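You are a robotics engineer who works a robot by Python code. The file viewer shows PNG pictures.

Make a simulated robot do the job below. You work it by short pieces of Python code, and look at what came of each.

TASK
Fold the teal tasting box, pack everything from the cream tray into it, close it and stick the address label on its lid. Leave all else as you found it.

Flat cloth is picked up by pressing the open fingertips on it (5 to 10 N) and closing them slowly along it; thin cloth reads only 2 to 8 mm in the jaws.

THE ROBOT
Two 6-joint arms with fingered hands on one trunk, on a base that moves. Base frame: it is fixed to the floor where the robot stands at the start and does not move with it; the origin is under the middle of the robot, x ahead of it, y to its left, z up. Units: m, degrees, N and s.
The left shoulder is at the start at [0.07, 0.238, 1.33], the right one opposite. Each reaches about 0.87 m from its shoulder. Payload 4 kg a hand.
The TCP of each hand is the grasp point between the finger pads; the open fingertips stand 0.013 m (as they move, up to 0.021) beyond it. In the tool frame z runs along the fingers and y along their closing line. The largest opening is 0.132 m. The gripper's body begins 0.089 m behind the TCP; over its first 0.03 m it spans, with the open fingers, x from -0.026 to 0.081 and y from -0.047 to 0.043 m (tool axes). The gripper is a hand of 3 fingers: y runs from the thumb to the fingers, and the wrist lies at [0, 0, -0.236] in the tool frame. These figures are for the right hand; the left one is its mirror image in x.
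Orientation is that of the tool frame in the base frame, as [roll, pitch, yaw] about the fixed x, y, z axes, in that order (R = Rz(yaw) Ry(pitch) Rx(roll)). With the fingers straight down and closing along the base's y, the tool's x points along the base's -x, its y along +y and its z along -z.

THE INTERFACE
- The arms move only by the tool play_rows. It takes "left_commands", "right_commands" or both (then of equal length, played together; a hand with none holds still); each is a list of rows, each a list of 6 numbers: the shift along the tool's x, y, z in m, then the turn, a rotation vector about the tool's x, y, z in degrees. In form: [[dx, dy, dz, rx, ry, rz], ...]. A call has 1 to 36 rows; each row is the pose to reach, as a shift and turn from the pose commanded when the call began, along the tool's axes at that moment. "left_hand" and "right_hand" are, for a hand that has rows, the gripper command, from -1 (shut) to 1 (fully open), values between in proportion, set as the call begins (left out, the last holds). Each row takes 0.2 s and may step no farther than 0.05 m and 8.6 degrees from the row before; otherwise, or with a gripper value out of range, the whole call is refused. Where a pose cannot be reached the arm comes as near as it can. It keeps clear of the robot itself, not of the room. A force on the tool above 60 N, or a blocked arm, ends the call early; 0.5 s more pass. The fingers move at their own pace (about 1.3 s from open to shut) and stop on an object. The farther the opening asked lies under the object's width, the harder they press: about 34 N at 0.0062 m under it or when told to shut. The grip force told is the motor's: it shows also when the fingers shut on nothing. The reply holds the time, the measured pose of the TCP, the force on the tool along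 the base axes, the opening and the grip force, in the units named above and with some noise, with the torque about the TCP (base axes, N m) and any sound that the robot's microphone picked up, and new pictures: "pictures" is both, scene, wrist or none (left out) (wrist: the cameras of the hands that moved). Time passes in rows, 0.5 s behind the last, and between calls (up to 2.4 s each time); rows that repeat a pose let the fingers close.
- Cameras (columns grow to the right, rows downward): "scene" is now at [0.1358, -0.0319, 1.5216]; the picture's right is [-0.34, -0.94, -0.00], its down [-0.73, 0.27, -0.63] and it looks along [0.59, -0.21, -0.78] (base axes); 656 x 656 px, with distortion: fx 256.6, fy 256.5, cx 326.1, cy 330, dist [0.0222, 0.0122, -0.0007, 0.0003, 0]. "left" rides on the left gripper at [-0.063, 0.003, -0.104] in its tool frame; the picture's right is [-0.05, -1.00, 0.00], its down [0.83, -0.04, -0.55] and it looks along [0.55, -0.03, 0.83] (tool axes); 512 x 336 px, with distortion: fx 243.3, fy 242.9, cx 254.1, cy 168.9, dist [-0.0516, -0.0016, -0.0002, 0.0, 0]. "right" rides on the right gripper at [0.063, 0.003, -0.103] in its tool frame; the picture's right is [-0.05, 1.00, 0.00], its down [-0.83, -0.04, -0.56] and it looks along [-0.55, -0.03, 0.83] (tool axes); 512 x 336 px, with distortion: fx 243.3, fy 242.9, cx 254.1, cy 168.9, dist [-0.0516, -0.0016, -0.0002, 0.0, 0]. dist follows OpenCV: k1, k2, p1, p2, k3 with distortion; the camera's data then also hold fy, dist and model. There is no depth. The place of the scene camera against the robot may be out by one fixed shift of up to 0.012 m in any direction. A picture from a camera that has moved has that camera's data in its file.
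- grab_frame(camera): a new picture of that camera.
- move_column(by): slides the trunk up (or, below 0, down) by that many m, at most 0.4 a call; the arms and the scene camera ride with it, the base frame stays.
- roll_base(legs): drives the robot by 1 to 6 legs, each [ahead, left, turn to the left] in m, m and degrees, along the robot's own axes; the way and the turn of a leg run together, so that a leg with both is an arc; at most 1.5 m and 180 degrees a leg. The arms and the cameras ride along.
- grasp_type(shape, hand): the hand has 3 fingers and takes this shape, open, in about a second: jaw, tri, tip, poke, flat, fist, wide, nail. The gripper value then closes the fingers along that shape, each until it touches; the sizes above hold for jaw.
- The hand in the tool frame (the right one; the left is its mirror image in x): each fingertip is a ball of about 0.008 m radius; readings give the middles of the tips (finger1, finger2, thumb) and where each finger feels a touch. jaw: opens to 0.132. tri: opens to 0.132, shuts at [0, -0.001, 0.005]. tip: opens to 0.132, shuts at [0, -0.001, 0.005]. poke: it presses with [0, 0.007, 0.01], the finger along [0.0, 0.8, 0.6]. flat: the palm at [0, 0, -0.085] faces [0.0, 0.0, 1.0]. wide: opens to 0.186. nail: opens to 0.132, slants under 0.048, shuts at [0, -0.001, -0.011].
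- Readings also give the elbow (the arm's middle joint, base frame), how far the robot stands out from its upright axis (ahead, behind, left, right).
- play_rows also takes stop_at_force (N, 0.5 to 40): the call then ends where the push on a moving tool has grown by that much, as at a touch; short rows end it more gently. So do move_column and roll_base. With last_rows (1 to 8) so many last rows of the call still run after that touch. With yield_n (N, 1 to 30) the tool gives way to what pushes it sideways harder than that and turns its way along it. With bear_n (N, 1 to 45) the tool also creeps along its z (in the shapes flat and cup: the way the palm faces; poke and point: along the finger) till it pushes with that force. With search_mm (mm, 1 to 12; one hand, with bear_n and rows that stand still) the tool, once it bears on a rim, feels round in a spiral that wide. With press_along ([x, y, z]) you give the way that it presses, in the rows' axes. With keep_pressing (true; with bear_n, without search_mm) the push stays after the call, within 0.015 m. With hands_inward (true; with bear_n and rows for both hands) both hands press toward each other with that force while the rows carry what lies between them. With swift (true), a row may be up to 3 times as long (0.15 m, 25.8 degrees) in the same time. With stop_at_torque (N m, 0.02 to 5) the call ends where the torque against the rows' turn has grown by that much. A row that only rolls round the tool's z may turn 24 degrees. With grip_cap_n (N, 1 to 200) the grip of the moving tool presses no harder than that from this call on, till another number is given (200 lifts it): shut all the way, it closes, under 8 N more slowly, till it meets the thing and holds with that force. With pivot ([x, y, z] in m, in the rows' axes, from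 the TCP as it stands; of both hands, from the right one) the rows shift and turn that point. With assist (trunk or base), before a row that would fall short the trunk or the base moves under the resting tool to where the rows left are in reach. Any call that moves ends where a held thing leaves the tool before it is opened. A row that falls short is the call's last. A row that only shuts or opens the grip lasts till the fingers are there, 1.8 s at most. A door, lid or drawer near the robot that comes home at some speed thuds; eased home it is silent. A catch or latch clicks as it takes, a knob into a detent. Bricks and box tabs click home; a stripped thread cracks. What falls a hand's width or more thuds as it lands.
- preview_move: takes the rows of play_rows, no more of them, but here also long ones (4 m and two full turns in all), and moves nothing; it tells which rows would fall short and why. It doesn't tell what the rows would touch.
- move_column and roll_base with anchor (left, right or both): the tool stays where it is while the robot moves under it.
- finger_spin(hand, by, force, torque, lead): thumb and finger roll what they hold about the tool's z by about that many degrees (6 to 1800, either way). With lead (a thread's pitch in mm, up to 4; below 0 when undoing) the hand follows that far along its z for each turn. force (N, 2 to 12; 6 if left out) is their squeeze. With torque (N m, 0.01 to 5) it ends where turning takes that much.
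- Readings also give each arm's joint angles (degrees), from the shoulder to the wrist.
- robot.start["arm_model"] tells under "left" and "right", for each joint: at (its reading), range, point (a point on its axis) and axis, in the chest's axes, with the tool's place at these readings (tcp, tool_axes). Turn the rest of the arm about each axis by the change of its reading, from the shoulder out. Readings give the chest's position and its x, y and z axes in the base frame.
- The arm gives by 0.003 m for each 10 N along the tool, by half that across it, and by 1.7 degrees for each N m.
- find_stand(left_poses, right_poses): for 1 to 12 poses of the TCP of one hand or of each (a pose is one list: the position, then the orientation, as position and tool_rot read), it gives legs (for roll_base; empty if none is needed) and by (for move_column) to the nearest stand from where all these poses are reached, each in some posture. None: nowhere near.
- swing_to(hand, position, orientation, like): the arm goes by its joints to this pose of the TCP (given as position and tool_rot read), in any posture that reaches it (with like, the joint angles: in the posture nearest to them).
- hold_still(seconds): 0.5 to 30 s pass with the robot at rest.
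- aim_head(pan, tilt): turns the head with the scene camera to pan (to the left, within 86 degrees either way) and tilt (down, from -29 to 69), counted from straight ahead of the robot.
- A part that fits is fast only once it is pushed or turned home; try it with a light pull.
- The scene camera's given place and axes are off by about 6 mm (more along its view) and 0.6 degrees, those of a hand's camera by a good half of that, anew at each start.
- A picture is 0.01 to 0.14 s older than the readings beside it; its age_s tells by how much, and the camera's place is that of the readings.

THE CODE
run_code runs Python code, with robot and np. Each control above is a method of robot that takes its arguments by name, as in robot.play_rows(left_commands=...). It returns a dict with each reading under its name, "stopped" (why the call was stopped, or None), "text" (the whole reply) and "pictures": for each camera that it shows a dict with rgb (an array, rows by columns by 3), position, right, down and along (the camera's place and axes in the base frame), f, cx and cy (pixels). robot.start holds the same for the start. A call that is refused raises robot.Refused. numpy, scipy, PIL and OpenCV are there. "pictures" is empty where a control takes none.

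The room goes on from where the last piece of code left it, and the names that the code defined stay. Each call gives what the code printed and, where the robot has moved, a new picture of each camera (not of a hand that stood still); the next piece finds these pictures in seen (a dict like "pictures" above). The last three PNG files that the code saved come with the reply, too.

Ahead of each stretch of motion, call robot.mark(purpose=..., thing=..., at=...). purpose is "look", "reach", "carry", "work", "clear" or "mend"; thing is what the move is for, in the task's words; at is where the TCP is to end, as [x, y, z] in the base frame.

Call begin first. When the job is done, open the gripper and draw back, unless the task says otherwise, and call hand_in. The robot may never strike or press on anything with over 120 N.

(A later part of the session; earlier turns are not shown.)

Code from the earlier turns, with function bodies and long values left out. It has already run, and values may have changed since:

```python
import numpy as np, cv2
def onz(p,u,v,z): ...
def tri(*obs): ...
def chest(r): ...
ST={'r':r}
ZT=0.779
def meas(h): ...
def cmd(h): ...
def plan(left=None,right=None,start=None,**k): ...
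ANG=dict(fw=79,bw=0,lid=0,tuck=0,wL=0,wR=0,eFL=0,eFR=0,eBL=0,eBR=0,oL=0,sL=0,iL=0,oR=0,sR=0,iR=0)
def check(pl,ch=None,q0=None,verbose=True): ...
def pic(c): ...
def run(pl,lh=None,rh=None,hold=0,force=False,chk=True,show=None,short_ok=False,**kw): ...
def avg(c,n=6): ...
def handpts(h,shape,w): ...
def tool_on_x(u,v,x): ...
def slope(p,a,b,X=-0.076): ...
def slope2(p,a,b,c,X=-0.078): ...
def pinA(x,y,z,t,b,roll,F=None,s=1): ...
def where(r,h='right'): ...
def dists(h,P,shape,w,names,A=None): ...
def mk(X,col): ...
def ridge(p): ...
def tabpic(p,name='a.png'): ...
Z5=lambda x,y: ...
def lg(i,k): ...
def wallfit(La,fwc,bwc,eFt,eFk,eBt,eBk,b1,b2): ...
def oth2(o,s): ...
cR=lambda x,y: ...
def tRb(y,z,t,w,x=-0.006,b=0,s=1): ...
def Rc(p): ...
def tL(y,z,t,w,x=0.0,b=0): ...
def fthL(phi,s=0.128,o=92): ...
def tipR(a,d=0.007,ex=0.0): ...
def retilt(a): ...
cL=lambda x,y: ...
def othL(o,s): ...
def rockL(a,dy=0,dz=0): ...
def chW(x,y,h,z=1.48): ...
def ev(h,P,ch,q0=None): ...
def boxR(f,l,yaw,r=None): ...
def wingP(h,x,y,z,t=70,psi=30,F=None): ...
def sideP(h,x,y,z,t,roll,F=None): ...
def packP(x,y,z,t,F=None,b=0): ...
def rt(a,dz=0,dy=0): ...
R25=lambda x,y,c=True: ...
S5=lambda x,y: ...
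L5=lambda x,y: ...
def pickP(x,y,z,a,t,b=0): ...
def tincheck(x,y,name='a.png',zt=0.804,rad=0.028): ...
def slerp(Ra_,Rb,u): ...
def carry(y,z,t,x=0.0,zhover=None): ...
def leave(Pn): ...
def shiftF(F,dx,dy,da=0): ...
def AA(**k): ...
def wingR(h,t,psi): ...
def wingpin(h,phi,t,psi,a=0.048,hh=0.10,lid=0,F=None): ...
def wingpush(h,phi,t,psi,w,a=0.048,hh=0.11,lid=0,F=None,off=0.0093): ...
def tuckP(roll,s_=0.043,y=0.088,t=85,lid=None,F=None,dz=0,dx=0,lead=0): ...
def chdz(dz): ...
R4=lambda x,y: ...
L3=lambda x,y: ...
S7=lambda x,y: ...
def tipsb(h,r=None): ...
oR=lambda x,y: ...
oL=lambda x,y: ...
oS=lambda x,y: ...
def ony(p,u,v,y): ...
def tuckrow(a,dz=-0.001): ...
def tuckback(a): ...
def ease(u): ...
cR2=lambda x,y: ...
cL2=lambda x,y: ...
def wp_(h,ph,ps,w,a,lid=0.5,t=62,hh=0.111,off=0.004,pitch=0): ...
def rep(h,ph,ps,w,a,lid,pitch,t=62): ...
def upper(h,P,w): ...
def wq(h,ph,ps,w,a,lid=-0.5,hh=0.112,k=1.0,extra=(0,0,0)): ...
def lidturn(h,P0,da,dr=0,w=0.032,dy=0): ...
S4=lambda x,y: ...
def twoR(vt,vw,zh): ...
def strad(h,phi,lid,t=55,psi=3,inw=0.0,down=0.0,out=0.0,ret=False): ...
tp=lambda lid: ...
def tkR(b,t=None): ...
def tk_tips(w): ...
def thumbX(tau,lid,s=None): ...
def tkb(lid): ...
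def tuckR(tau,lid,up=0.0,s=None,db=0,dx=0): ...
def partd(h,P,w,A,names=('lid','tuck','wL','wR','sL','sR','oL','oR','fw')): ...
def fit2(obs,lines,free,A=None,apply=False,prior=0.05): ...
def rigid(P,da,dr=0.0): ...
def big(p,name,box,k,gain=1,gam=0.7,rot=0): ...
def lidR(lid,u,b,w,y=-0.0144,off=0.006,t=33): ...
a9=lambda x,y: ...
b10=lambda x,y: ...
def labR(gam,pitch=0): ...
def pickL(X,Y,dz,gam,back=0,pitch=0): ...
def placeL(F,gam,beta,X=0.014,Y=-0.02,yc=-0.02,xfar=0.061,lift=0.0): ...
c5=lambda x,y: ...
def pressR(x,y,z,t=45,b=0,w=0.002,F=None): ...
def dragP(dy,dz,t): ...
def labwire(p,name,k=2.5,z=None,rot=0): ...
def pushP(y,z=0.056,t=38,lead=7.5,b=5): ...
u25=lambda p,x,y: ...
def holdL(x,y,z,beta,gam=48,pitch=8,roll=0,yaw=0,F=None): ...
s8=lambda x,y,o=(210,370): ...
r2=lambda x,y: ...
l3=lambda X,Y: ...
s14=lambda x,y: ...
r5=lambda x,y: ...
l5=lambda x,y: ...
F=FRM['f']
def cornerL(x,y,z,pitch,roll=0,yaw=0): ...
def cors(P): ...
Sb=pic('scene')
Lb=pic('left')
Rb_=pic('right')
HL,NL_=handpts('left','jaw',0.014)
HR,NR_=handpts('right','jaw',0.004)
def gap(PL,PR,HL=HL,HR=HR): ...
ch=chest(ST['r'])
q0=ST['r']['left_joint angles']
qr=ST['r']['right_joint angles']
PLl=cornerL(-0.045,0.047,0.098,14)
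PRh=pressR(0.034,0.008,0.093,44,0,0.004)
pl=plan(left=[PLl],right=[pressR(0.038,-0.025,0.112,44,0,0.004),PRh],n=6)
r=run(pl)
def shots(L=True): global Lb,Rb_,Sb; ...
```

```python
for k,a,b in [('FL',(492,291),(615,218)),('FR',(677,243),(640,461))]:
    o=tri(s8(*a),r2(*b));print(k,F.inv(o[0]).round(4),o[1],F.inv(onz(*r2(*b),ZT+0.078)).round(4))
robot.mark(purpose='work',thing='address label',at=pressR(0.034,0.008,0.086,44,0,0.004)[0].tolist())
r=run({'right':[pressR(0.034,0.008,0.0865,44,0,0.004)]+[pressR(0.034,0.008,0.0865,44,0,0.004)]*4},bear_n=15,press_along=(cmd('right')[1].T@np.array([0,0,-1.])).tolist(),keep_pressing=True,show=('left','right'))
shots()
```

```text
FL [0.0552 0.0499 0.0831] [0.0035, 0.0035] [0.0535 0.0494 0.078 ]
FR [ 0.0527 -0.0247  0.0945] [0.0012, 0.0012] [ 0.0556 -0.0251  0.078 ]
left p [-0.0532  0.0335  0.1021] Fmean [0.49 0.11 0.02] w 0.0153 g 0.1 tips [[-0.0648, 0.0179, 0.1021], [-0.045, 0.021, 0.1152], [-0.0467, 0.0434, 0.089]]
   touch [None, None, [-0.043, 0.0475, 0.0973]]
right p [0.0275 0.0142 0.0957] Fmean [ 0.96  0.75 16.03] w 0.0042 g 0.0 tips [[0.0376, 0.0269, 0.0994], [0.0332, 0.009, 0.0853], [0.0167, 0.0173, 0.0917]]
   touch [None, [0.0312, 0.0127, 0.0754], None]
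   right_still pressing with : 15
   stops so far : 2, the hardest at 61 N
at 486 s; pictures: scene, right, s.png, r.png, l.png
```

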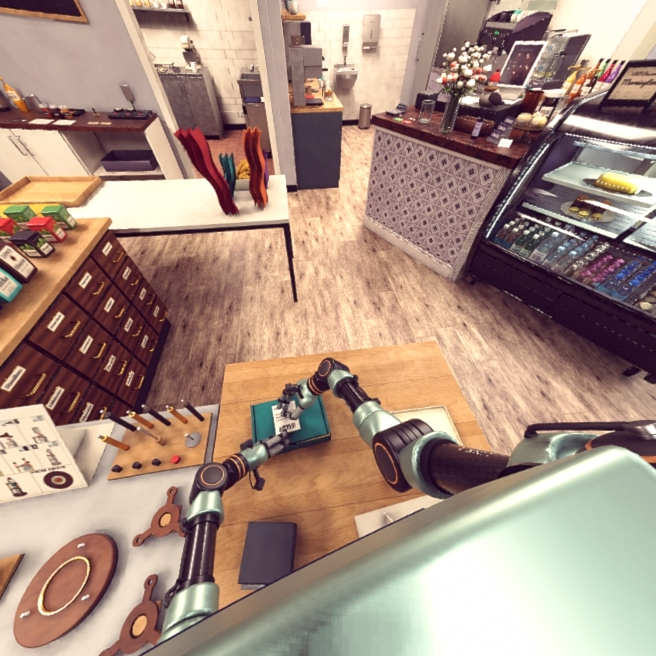

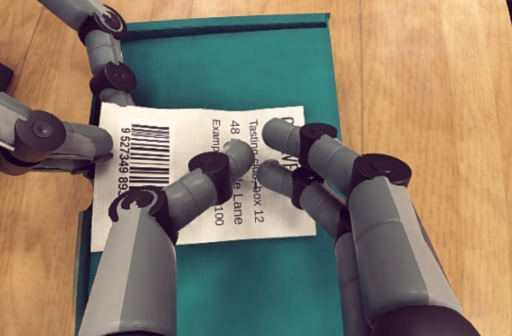

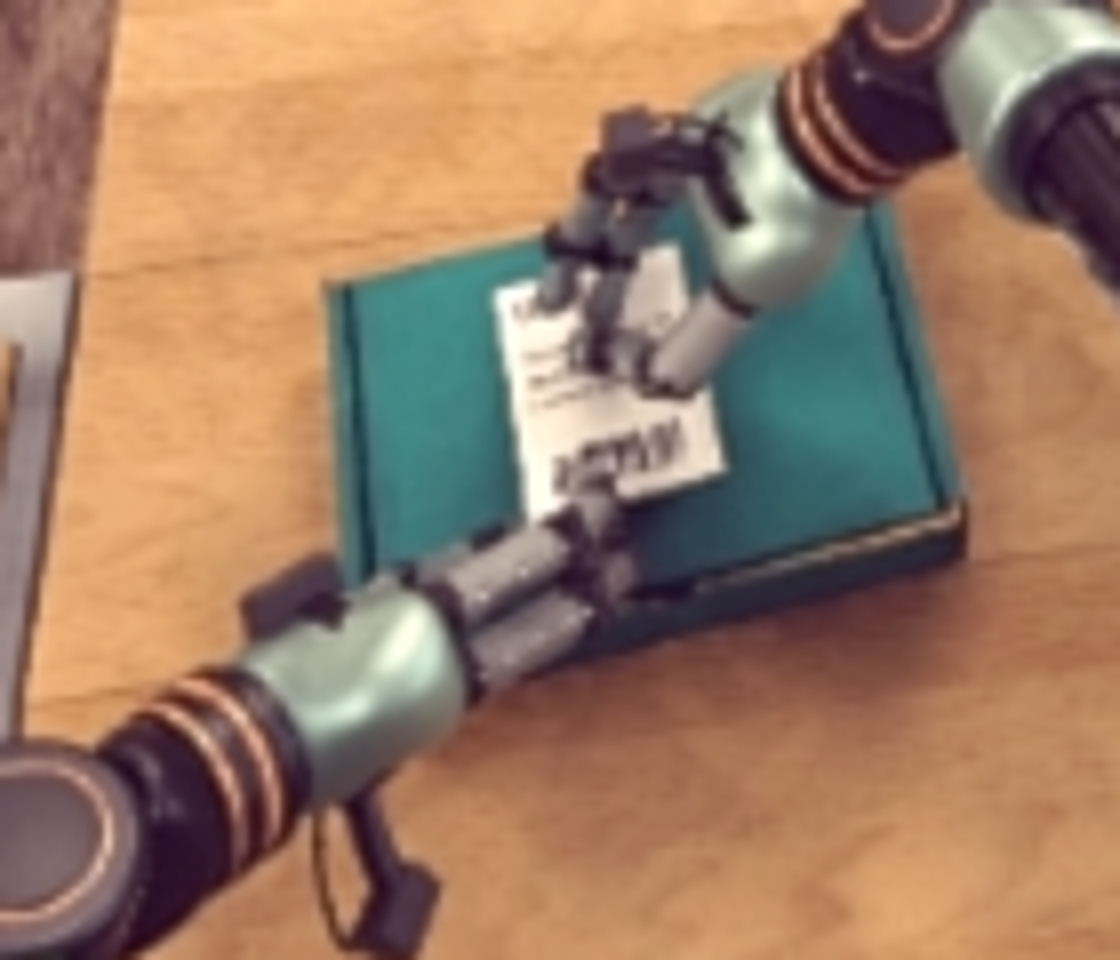

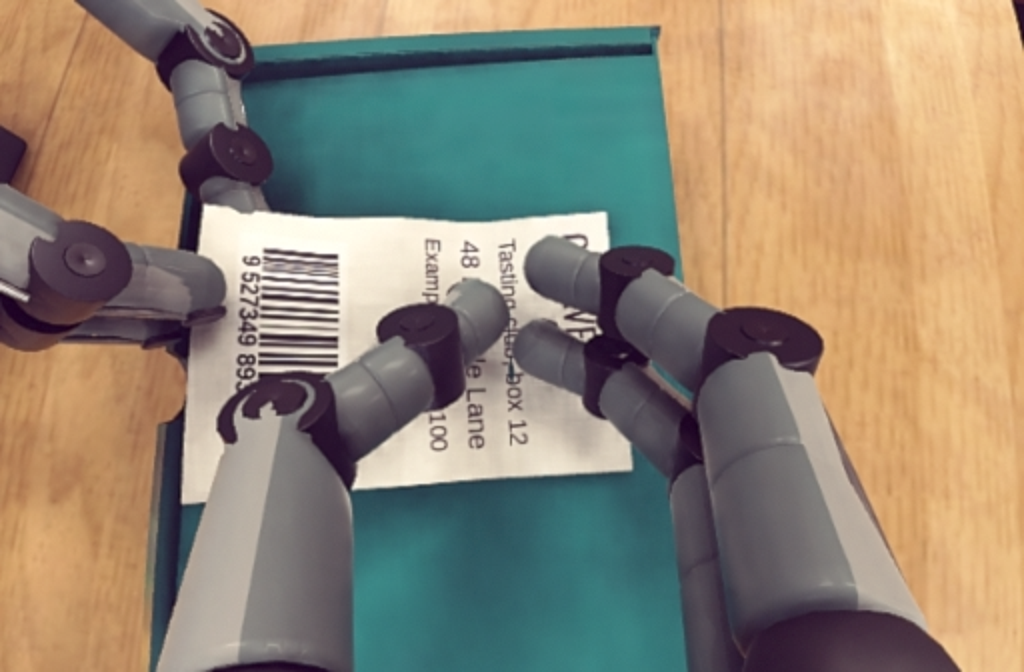

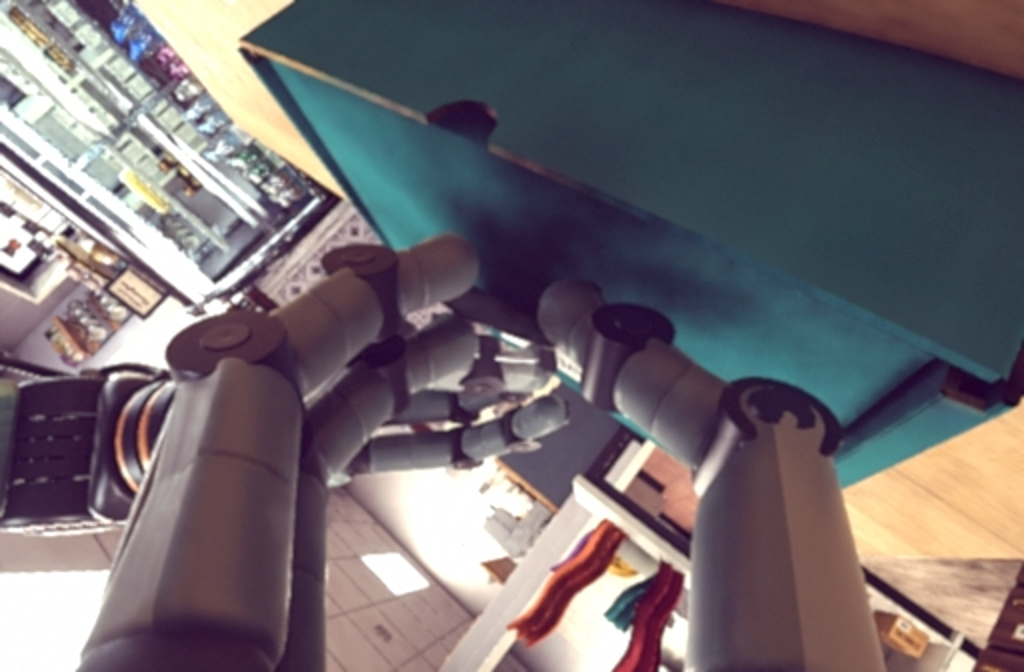

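```python
a=avg('right',4) if True else None
print(type(a))
Ra=a if isinstance(a,dict) else Rb_
big(Ra,'r.png',(80,90,330,265),5,gain=0.95,gam=1.6)
La=avg('left',4)
big(La,'l.png',(170,90,320,220),7,gain=1.3,gam=0.6)
```

```text
<class 'dict'>
at 486 s; pictures: r.png, l.png
```

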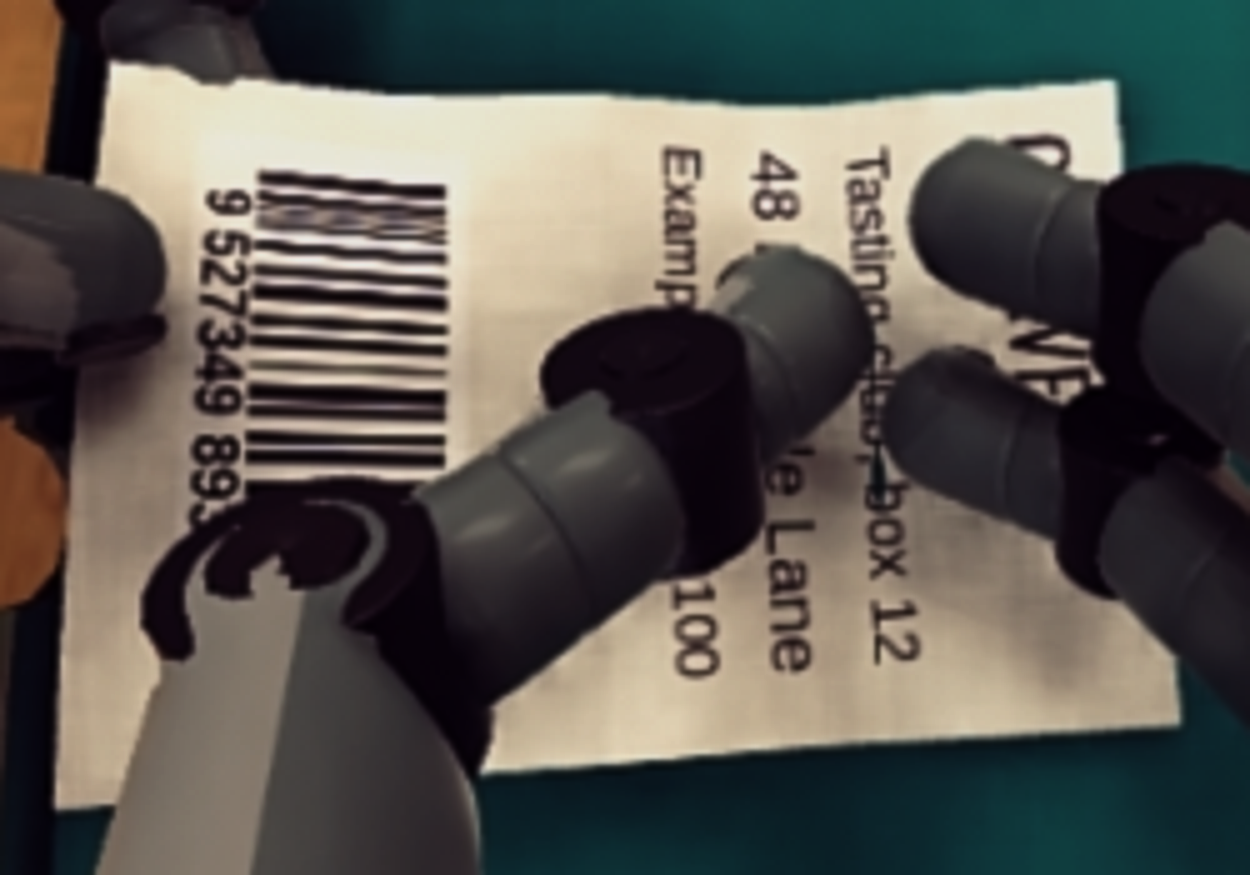

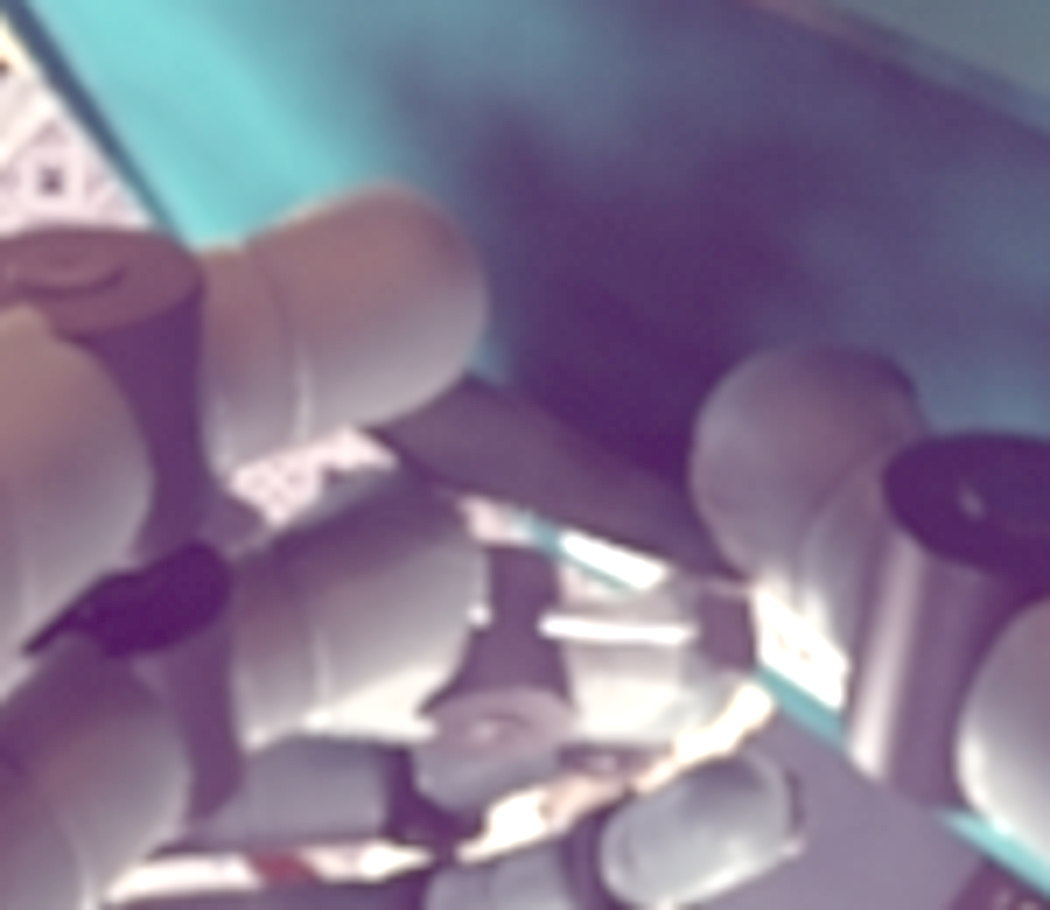

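```python
def PRp(x,y,z): return pressR(x,y,z,44,0,0.004)
def dab(x,y,n=15,rows=4,up=0.097,show=('left','right')):
    c=F.inv(tipsb('right')[1])
    pl={'right':[PRp(c[0],c[1],up-0.002),PRp((c[0]+x)/2,(c[1]+y)/2,up),PRp(x,y,up-0.003),PRp(x,y,0.0875)]}
    run(pl,show=())
    return run({'right':[cmd('right')]*rows},bear_n=n,press_along=(cmd('right')[1].T@np.array([0,0,-1.])).tolist(),keep_pressing=True,show=show)
print(gap(meas('left'),PRp(0.009,0.006,0.086)),gap(meas('left'),PRp(0.009,0.006,0.097)))
robot.mark(purpose='work',thing='address label',at=PRp(0.009,0.006,0.086)[0].tolist())
r=dab(0.009,0.006)
shots(False)
big(avg('right',4),'r2.png',(110,80,390,265),4,gain=0.95,gam=1.6)
```

```text
(np.float64(0.0115), 'f10t', 'th1') (np.float64(0.0123), 'f10t', 'th1')
right p [0.0004 0.0123 0.1008] F [ 0.4  0.  -0.2] w 0.0043 g 0.0 tips [[0.0104, 0.0251, 0.1043], [0.0104, 0.0076, 0.0886], [-0.0106, 0.0153, 0.097]]
   stops so far : 2, the hardest at 61 N
left p [-0.0532  0.0335  0.1015] Fmean [ 1.27 -1.13 -1.06] w 0.0152 g 0.0 tips [[-0.0648, 0.0179, 0.1015], [-0.045, 0.021, 0.1146], [-0.0462, 0.0448, 0.0889]]
   touch [None, None, [-0.0415, 0.0414, 0.0954]]
right p [0.0019 0.0132 0.0949] Fmean [ 0.55  1.08 10.52] w 0.0045 g 0.1 tips [[0.012, 0.0259, 0.0986], [0.0086, 0.0068, 0.0843], [-0.0089, 0.0162, 0.091]]
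   touch [None, [0.0077, 0.0102, 0.0753], None]
   right_still pressing with : 15
   stops so far : 2, the hardest at 61 N
at 489 s; pictures: scene, right, s.png, r.png, r2.png
```

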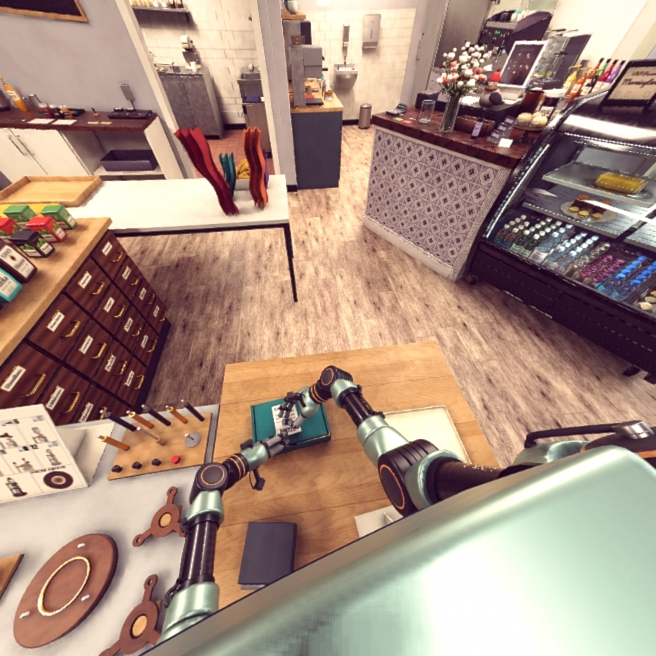

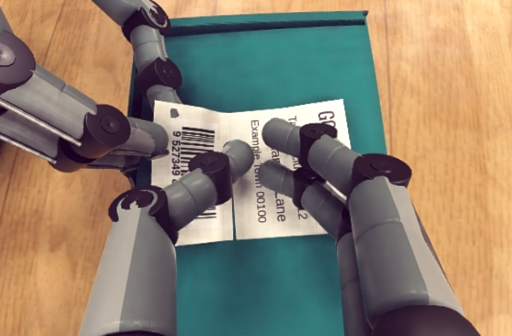

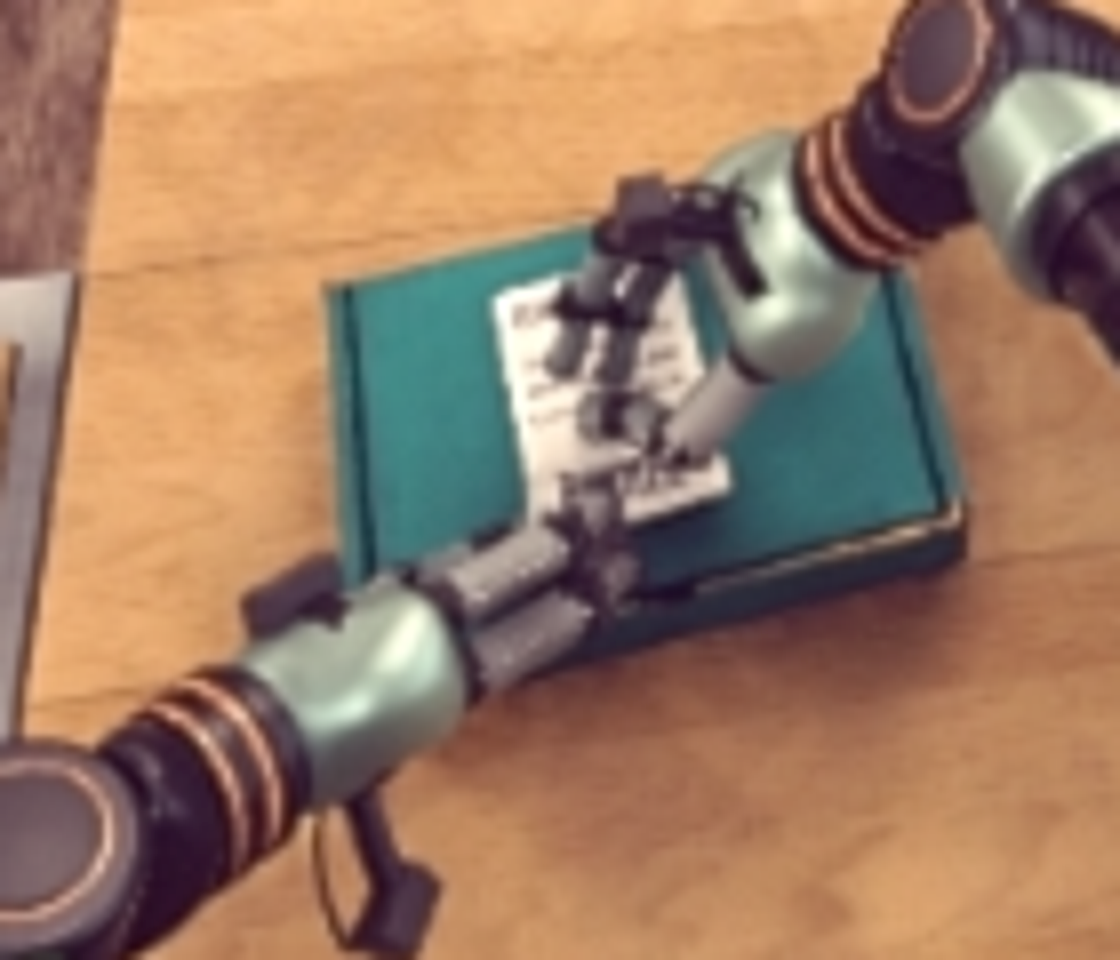

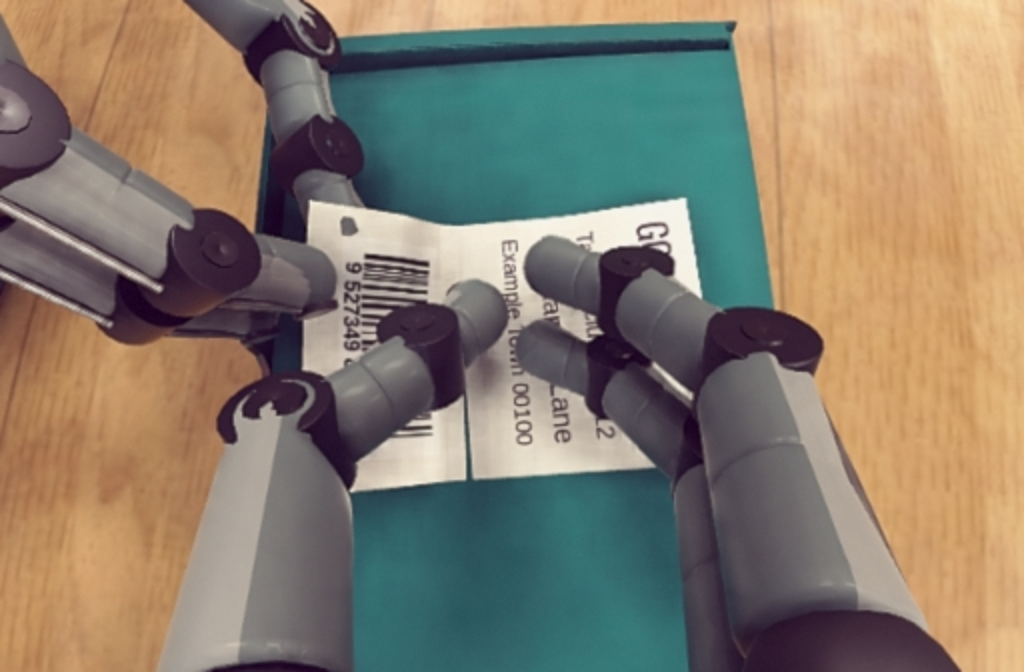

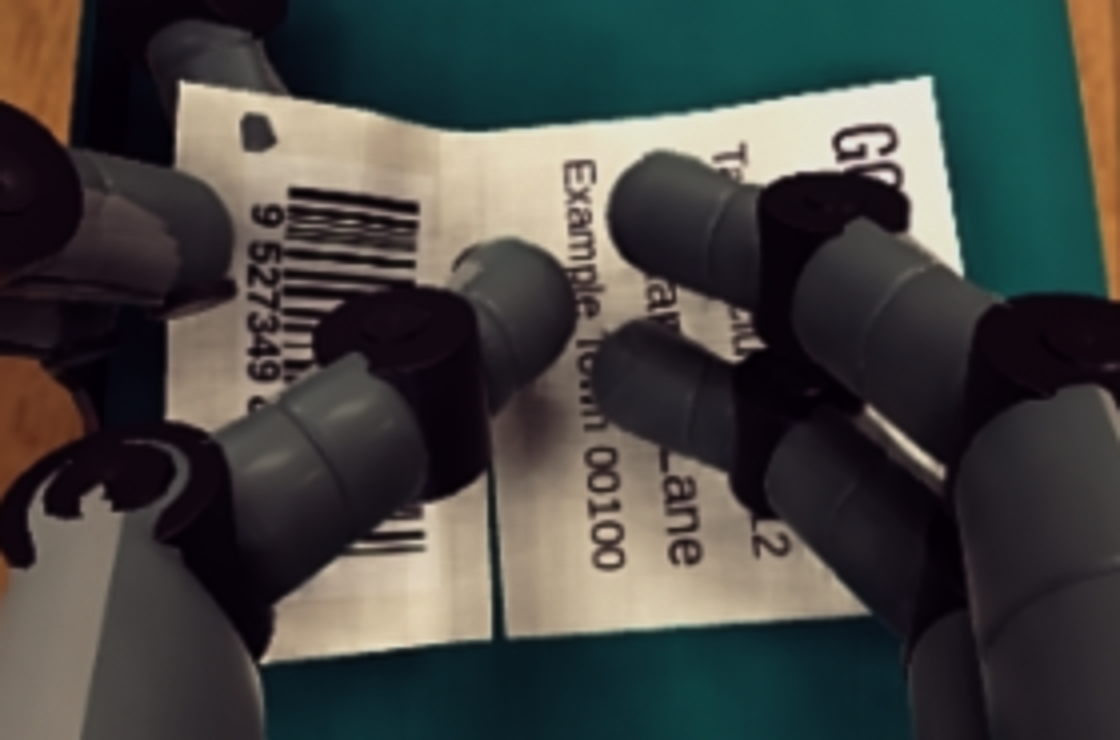

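```python
PL=cmd('left')
d=F.R@np.array([-0.007,0.016,0.0])
robot.mark(purpose='clear',thing='address label',at=(PL[0]+d).tolist())
r=run({'left':[(PL[0]+d*0.5,PL[1]),(PL[0]+d,PL[1])]},show=('left','right'))
shots(False)
big(avg('right',4),'r2.png',(110,60,390,265),4,gain=0.95,gam=1.6)
```

```text
left p [-0.0607  0.0496  0.1017] F [ 0.2 -0.7  0.2] w 0.016 g 0.0 tips [[-0.0724, 0.034, 0.1016], [-0.0525, 0.0372, 0.1148], [-0.0543, 0.0588, 0.0903]]
right p [0.0005 0.0118 0.0952] F [-2.7 -1.3 17.3] w 0.0043 g 0.1 tips [[0.0106, 0.0246, 0.0989], [0.009, 0.0074, 0.0831], [-0.0104, 0.0149, 0.0913]]
   touch [None, [0.0072, 0.0104, 0.0743], None]
   right_still pressing with : 15
   stops so far : 2, the hardest at 61 N
at 491 s; pictures: scene, left, s.png, r.png, r2.png
```

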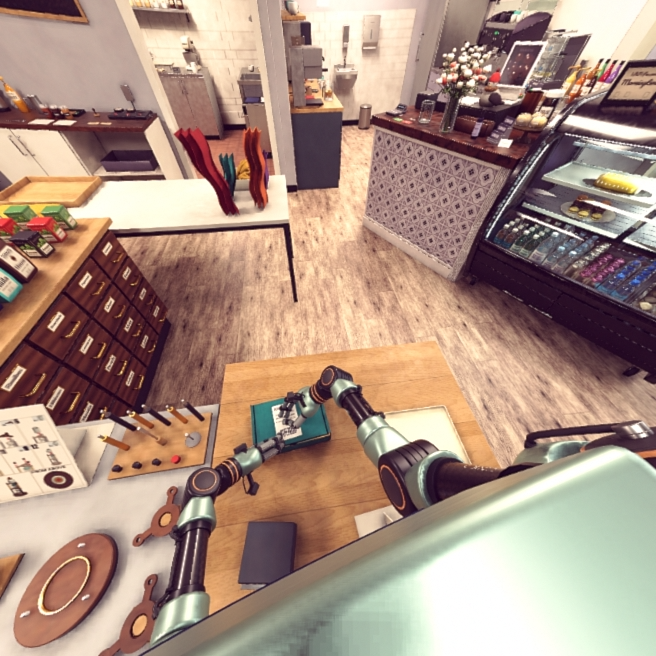

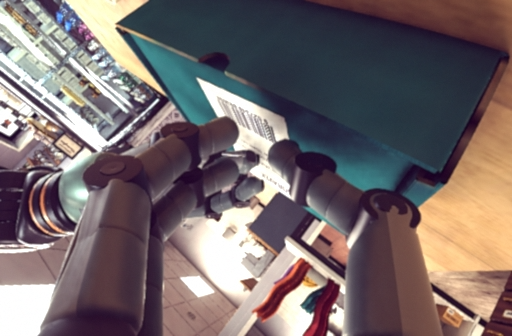

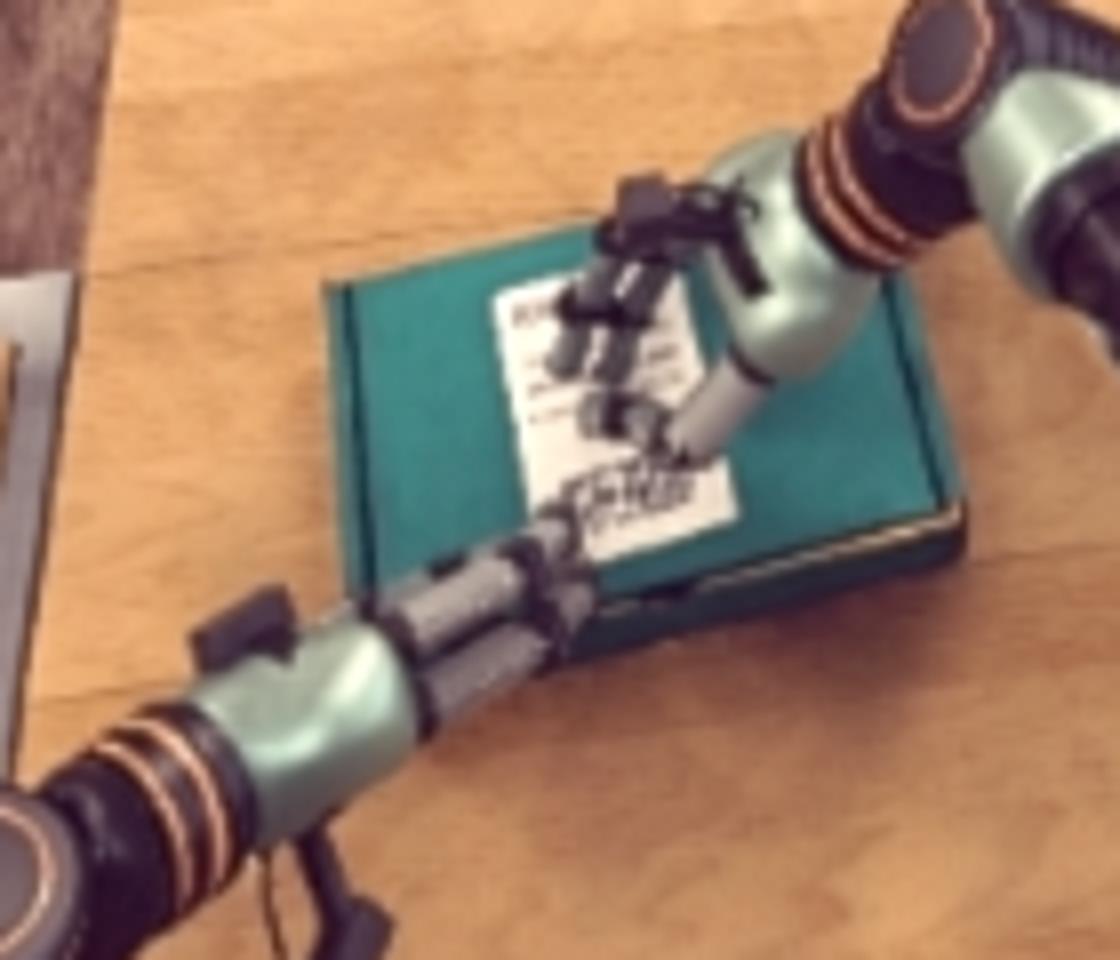

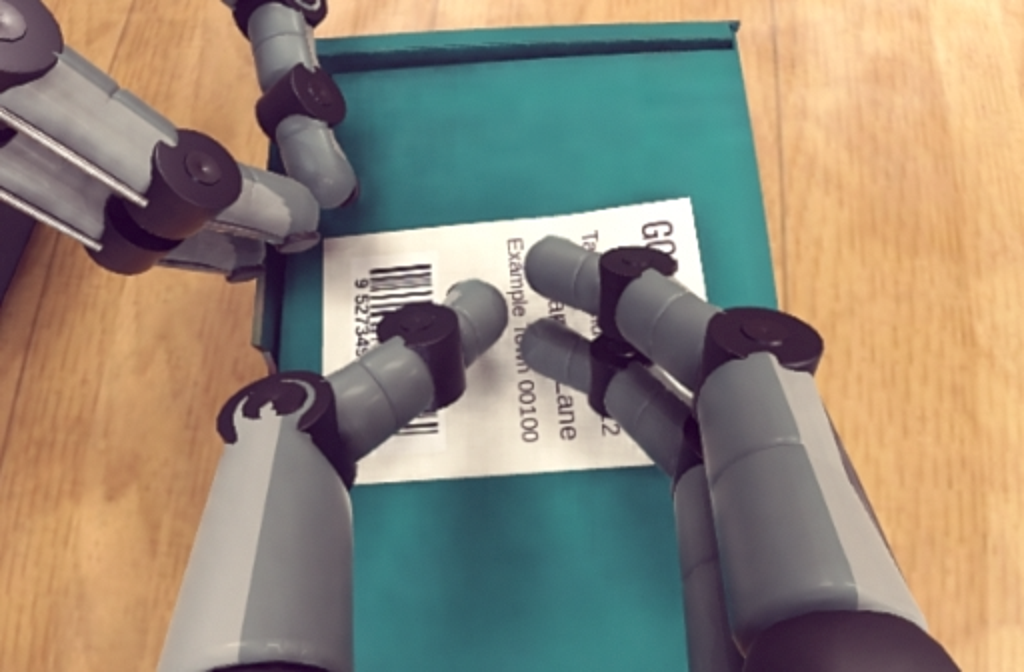

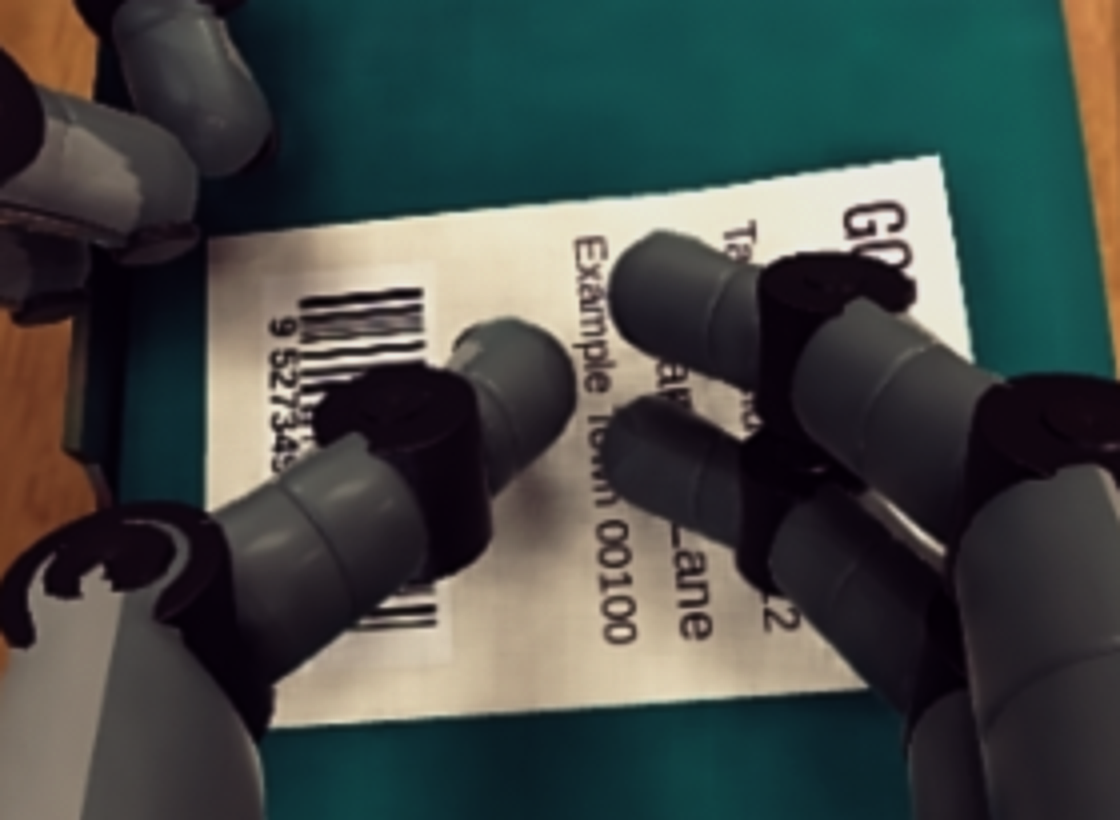

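```python
for k,b in [('FL',(691,198)),('NL',(324,238))]:
    print(k,F.inv(onz(*r2(*b),ZT+0.0765)).round(4))
for k,a in [('FL',(490,296)),('NR',(739,515))]:
    print(k,F.inv(onz(*s8(*a),ZT+0.0765)).round(4))
print('right edge',F.inv(onz(*r2(360,483),ZT+0.0765)).round(4),F.inv(onz(*r2(650,465),ZT+0.0765)).round(4))
PR=cmd('right');print('cmd f2',F.inv(PR[0]+PR[1]@np.array([-0.012,0.010,0.005])).round(4),ST['r']['right_force'])
ch=chest(ST['r']);qr=ST['r']['right_joint angles']
for b in [(-0.022,0.01),(-0.044,0.01),(-0.044,0.034),(-0.044,-0.018),(0.0,0.034),(0.0,-0.018),(0.045,0.036),(0.045,-0.016)]:
    o=[]
    for t in (44,48,52,56):
        P=pressR(*b,0.082,t,0,0.004);q,e,cd,j2=ev('right',P,ch,qr);o.append('t%d e %.3f cd %.3f j2 %.1f j6 %.0f'%(t,e,cd,j2,q[5]))
    print(b,' | '.join(o))
print(partd('right',pressR(0,0.034,0.084,54,0,0.004),0.004,ANG,('lid','oR','fw')))
```

```text
FL [0.0538 0.0542 0.0765]
NL [-0.0593  0.0466  0.0765]
FL [0.0582 0.0541 0.0765]
NR [-0.0567 -0.0287  0.0765]
right edge [-0.0463 -0.0266  0.0765] [ 0.0343 -0.0244  0.0765]
cmd f2 [0.0085 0.0063 0.0786] [-2.7, -1.2, 17.3]
(-0.022, 0.01) t44 e 0.000 cd 0.060 j2 0.2 j6 -69 | t48 e 0.000 cd 0.060 j2 1.8 j6 -69 | t52 e 0.000 cd 0.063 j2 3.3 j6 -68 | t56 e 0.000 cd 0.067 j2 4.6 j6 -68
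(-0.044, 0.01) t44 e 0.000 cd 0.048 j2 -0.5 j6 -70 | t48 e 0.000 cd 0.048 j2 1.2 j6 -69 | t52 e 0.000 cd 0.048 j2 2.8 j6 -69 | t56 e 0.000 cd 0.050 j2 4.2 j6 -69
(-0.044, 0.034) t44 e 0.000 cd 0.052 j2 -3.3 j6 -68 | t48 e 0.000 cd 0.051 j2 -1.5 j6 -68 | t52 e 0.000 cd 0.051 j2 0.2 j6 -67 | t56 e 0.000 cd 0.053 j2 1.6 j6 -67
(-0.044, -0.018) t44 e 0.000 cd 0.045 j2 2.8 j6 -71 | t48 e 0.000 cd 0.045 j2 4.5 j6 -71 | t52 e 0.000 cd 0.046 j2 6.0 j6 -71 | t56 e 0.000 cd 0.048 j2 7.3 j6 -71
(0.0, 0.034) t44 e 0.000 cd 0.079 j2 -1.6 j6 -66 | t48 e 0.000 cd 0.081 j2 -0.1 j6 -66 | t52 e 0.000 cd 0.085 j2 1.4 j6 -65 | t56 e 0.000 cd 0.093 j2 2.7 j6 -65
(0.0, -0.018) t44 e 0.000 cd 0.070 j2 3.8 j6 -70 | t48 e 0.000 cd 0.073 j2 5.3 j6 -69 | t52 e 0.000 cd 0.078 j2 6.7 j6 -69 | t56 e 0.000 cd 0.085 j2 7.9 j6 -69
(0.045, 0.036) t44 e 0.000 cd 0.132 j2 0.9 j6 -61 | t48 e 0.000 cd 0.141 j2 2.8 j6 -60 | t52 e 0.000 cd 0.160 j2 5.1 j6 -59 | t56 e 0.004 cd 0.185 j2 7.4 j6 -58
(0.045, -0.016) t44 e 0.000 cd 0.117 j2 4.9 j6 -66 | t48 e 0.000 cd 0.125 j2 6.7 j6 -66 | t52 e 0.000 cd 0.138 j2 8.6 j6 -65 | t56 e 0.000 cd 0.170 j2 11.3 j6 -64
lid-f20t -2, lid-th0t 8
at 491 s; pictures: scene
```

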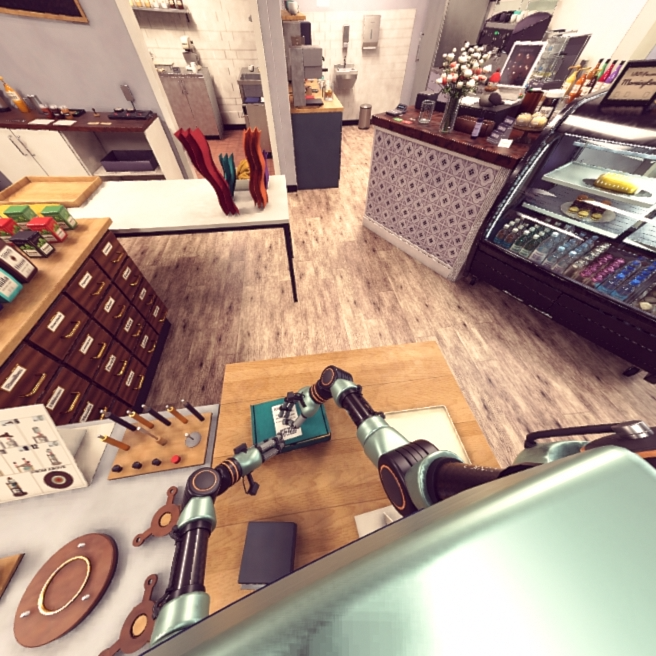

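```python
def PRt(x,y,z,t): return pressR(x,y,z,t,0,0.004)
PL=cmd('left')
L1=(PL[0]+F.R@np.array([-0.012,0.022,0.025]),PL[1]);L2=(PL[0]+F.R@np.array([-0.04,0.10,0.095]),PL[1])
rr=[PRt(0.0085,0.0065,0.092,45),PRt(-0.006,0.008,0.097,47),PRt(-0.021,0.009,0.093,49),PRt(-0.022,0.009,0.084,50),PRt(-0.022,0.009,0.0785,50),PRt(-0.022,0.009,0.0785,50),PRt(-0.022,0.009,0.0785,50)]
pl=plan(left=[L1,L2],n=len(rr));pl['right']=rr
check(pl);print([gap(a,b)[0] for a,b in zip(pl['left'],pl['right'])])
robot.mark(purpose='work',thing='address label',at=rr[-1][0].tolist())
r=run(pl)
shots()
```

```text
left 7 rows ikerr 0.000 card 0.295 rods 0.223 q [ -24.   15.    0.  105.   66.  -57. -117.] j2margin 6 j4min 82 |j5|max 66 |j6| 53-58 |j7|max 131
right 7 rows ikerr 0.000 card 0.059 rods 0.266 q [  8.  -7.   0.  56.  48. -68. -15.] j2margin 2 j4min 56 |j5|max 48 |j6| 68-71 |j7|max 15
[np.float64(0.0376), np.float64(0.0488), np.float64(0.068), np.float64(0.0943), np.float64(0.1202), np.float64(0.138), np.float64(0.1459)]
left p [-0.1026  0.1481  0.1979] F [-0.2  0.1 -0.7] w 0.016 g 0.0 tips [[-0.1143, 0.1325, 0.1978], [-0.0945, 0.1356, 0.211], [-0.0963, 0.1573, 0.1865]]
right p [-0.0316  0.013   0.095 ] F [-0.4 -0.7 10.7] w 0.0042 g 0.0 tips [[-0.0215, 0.0253, 0.0999], [-0.0228, 0.0099, 0.0829], [-0.0425, 0.0164, 0.0914]]
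   touch [None, [-0.0241, 0.0142, 0.0739], None]
   stops so far : 2, the hardest at 61 N
at 493 s; pictures: scene, right, left, s.png, r.png, l.png
```

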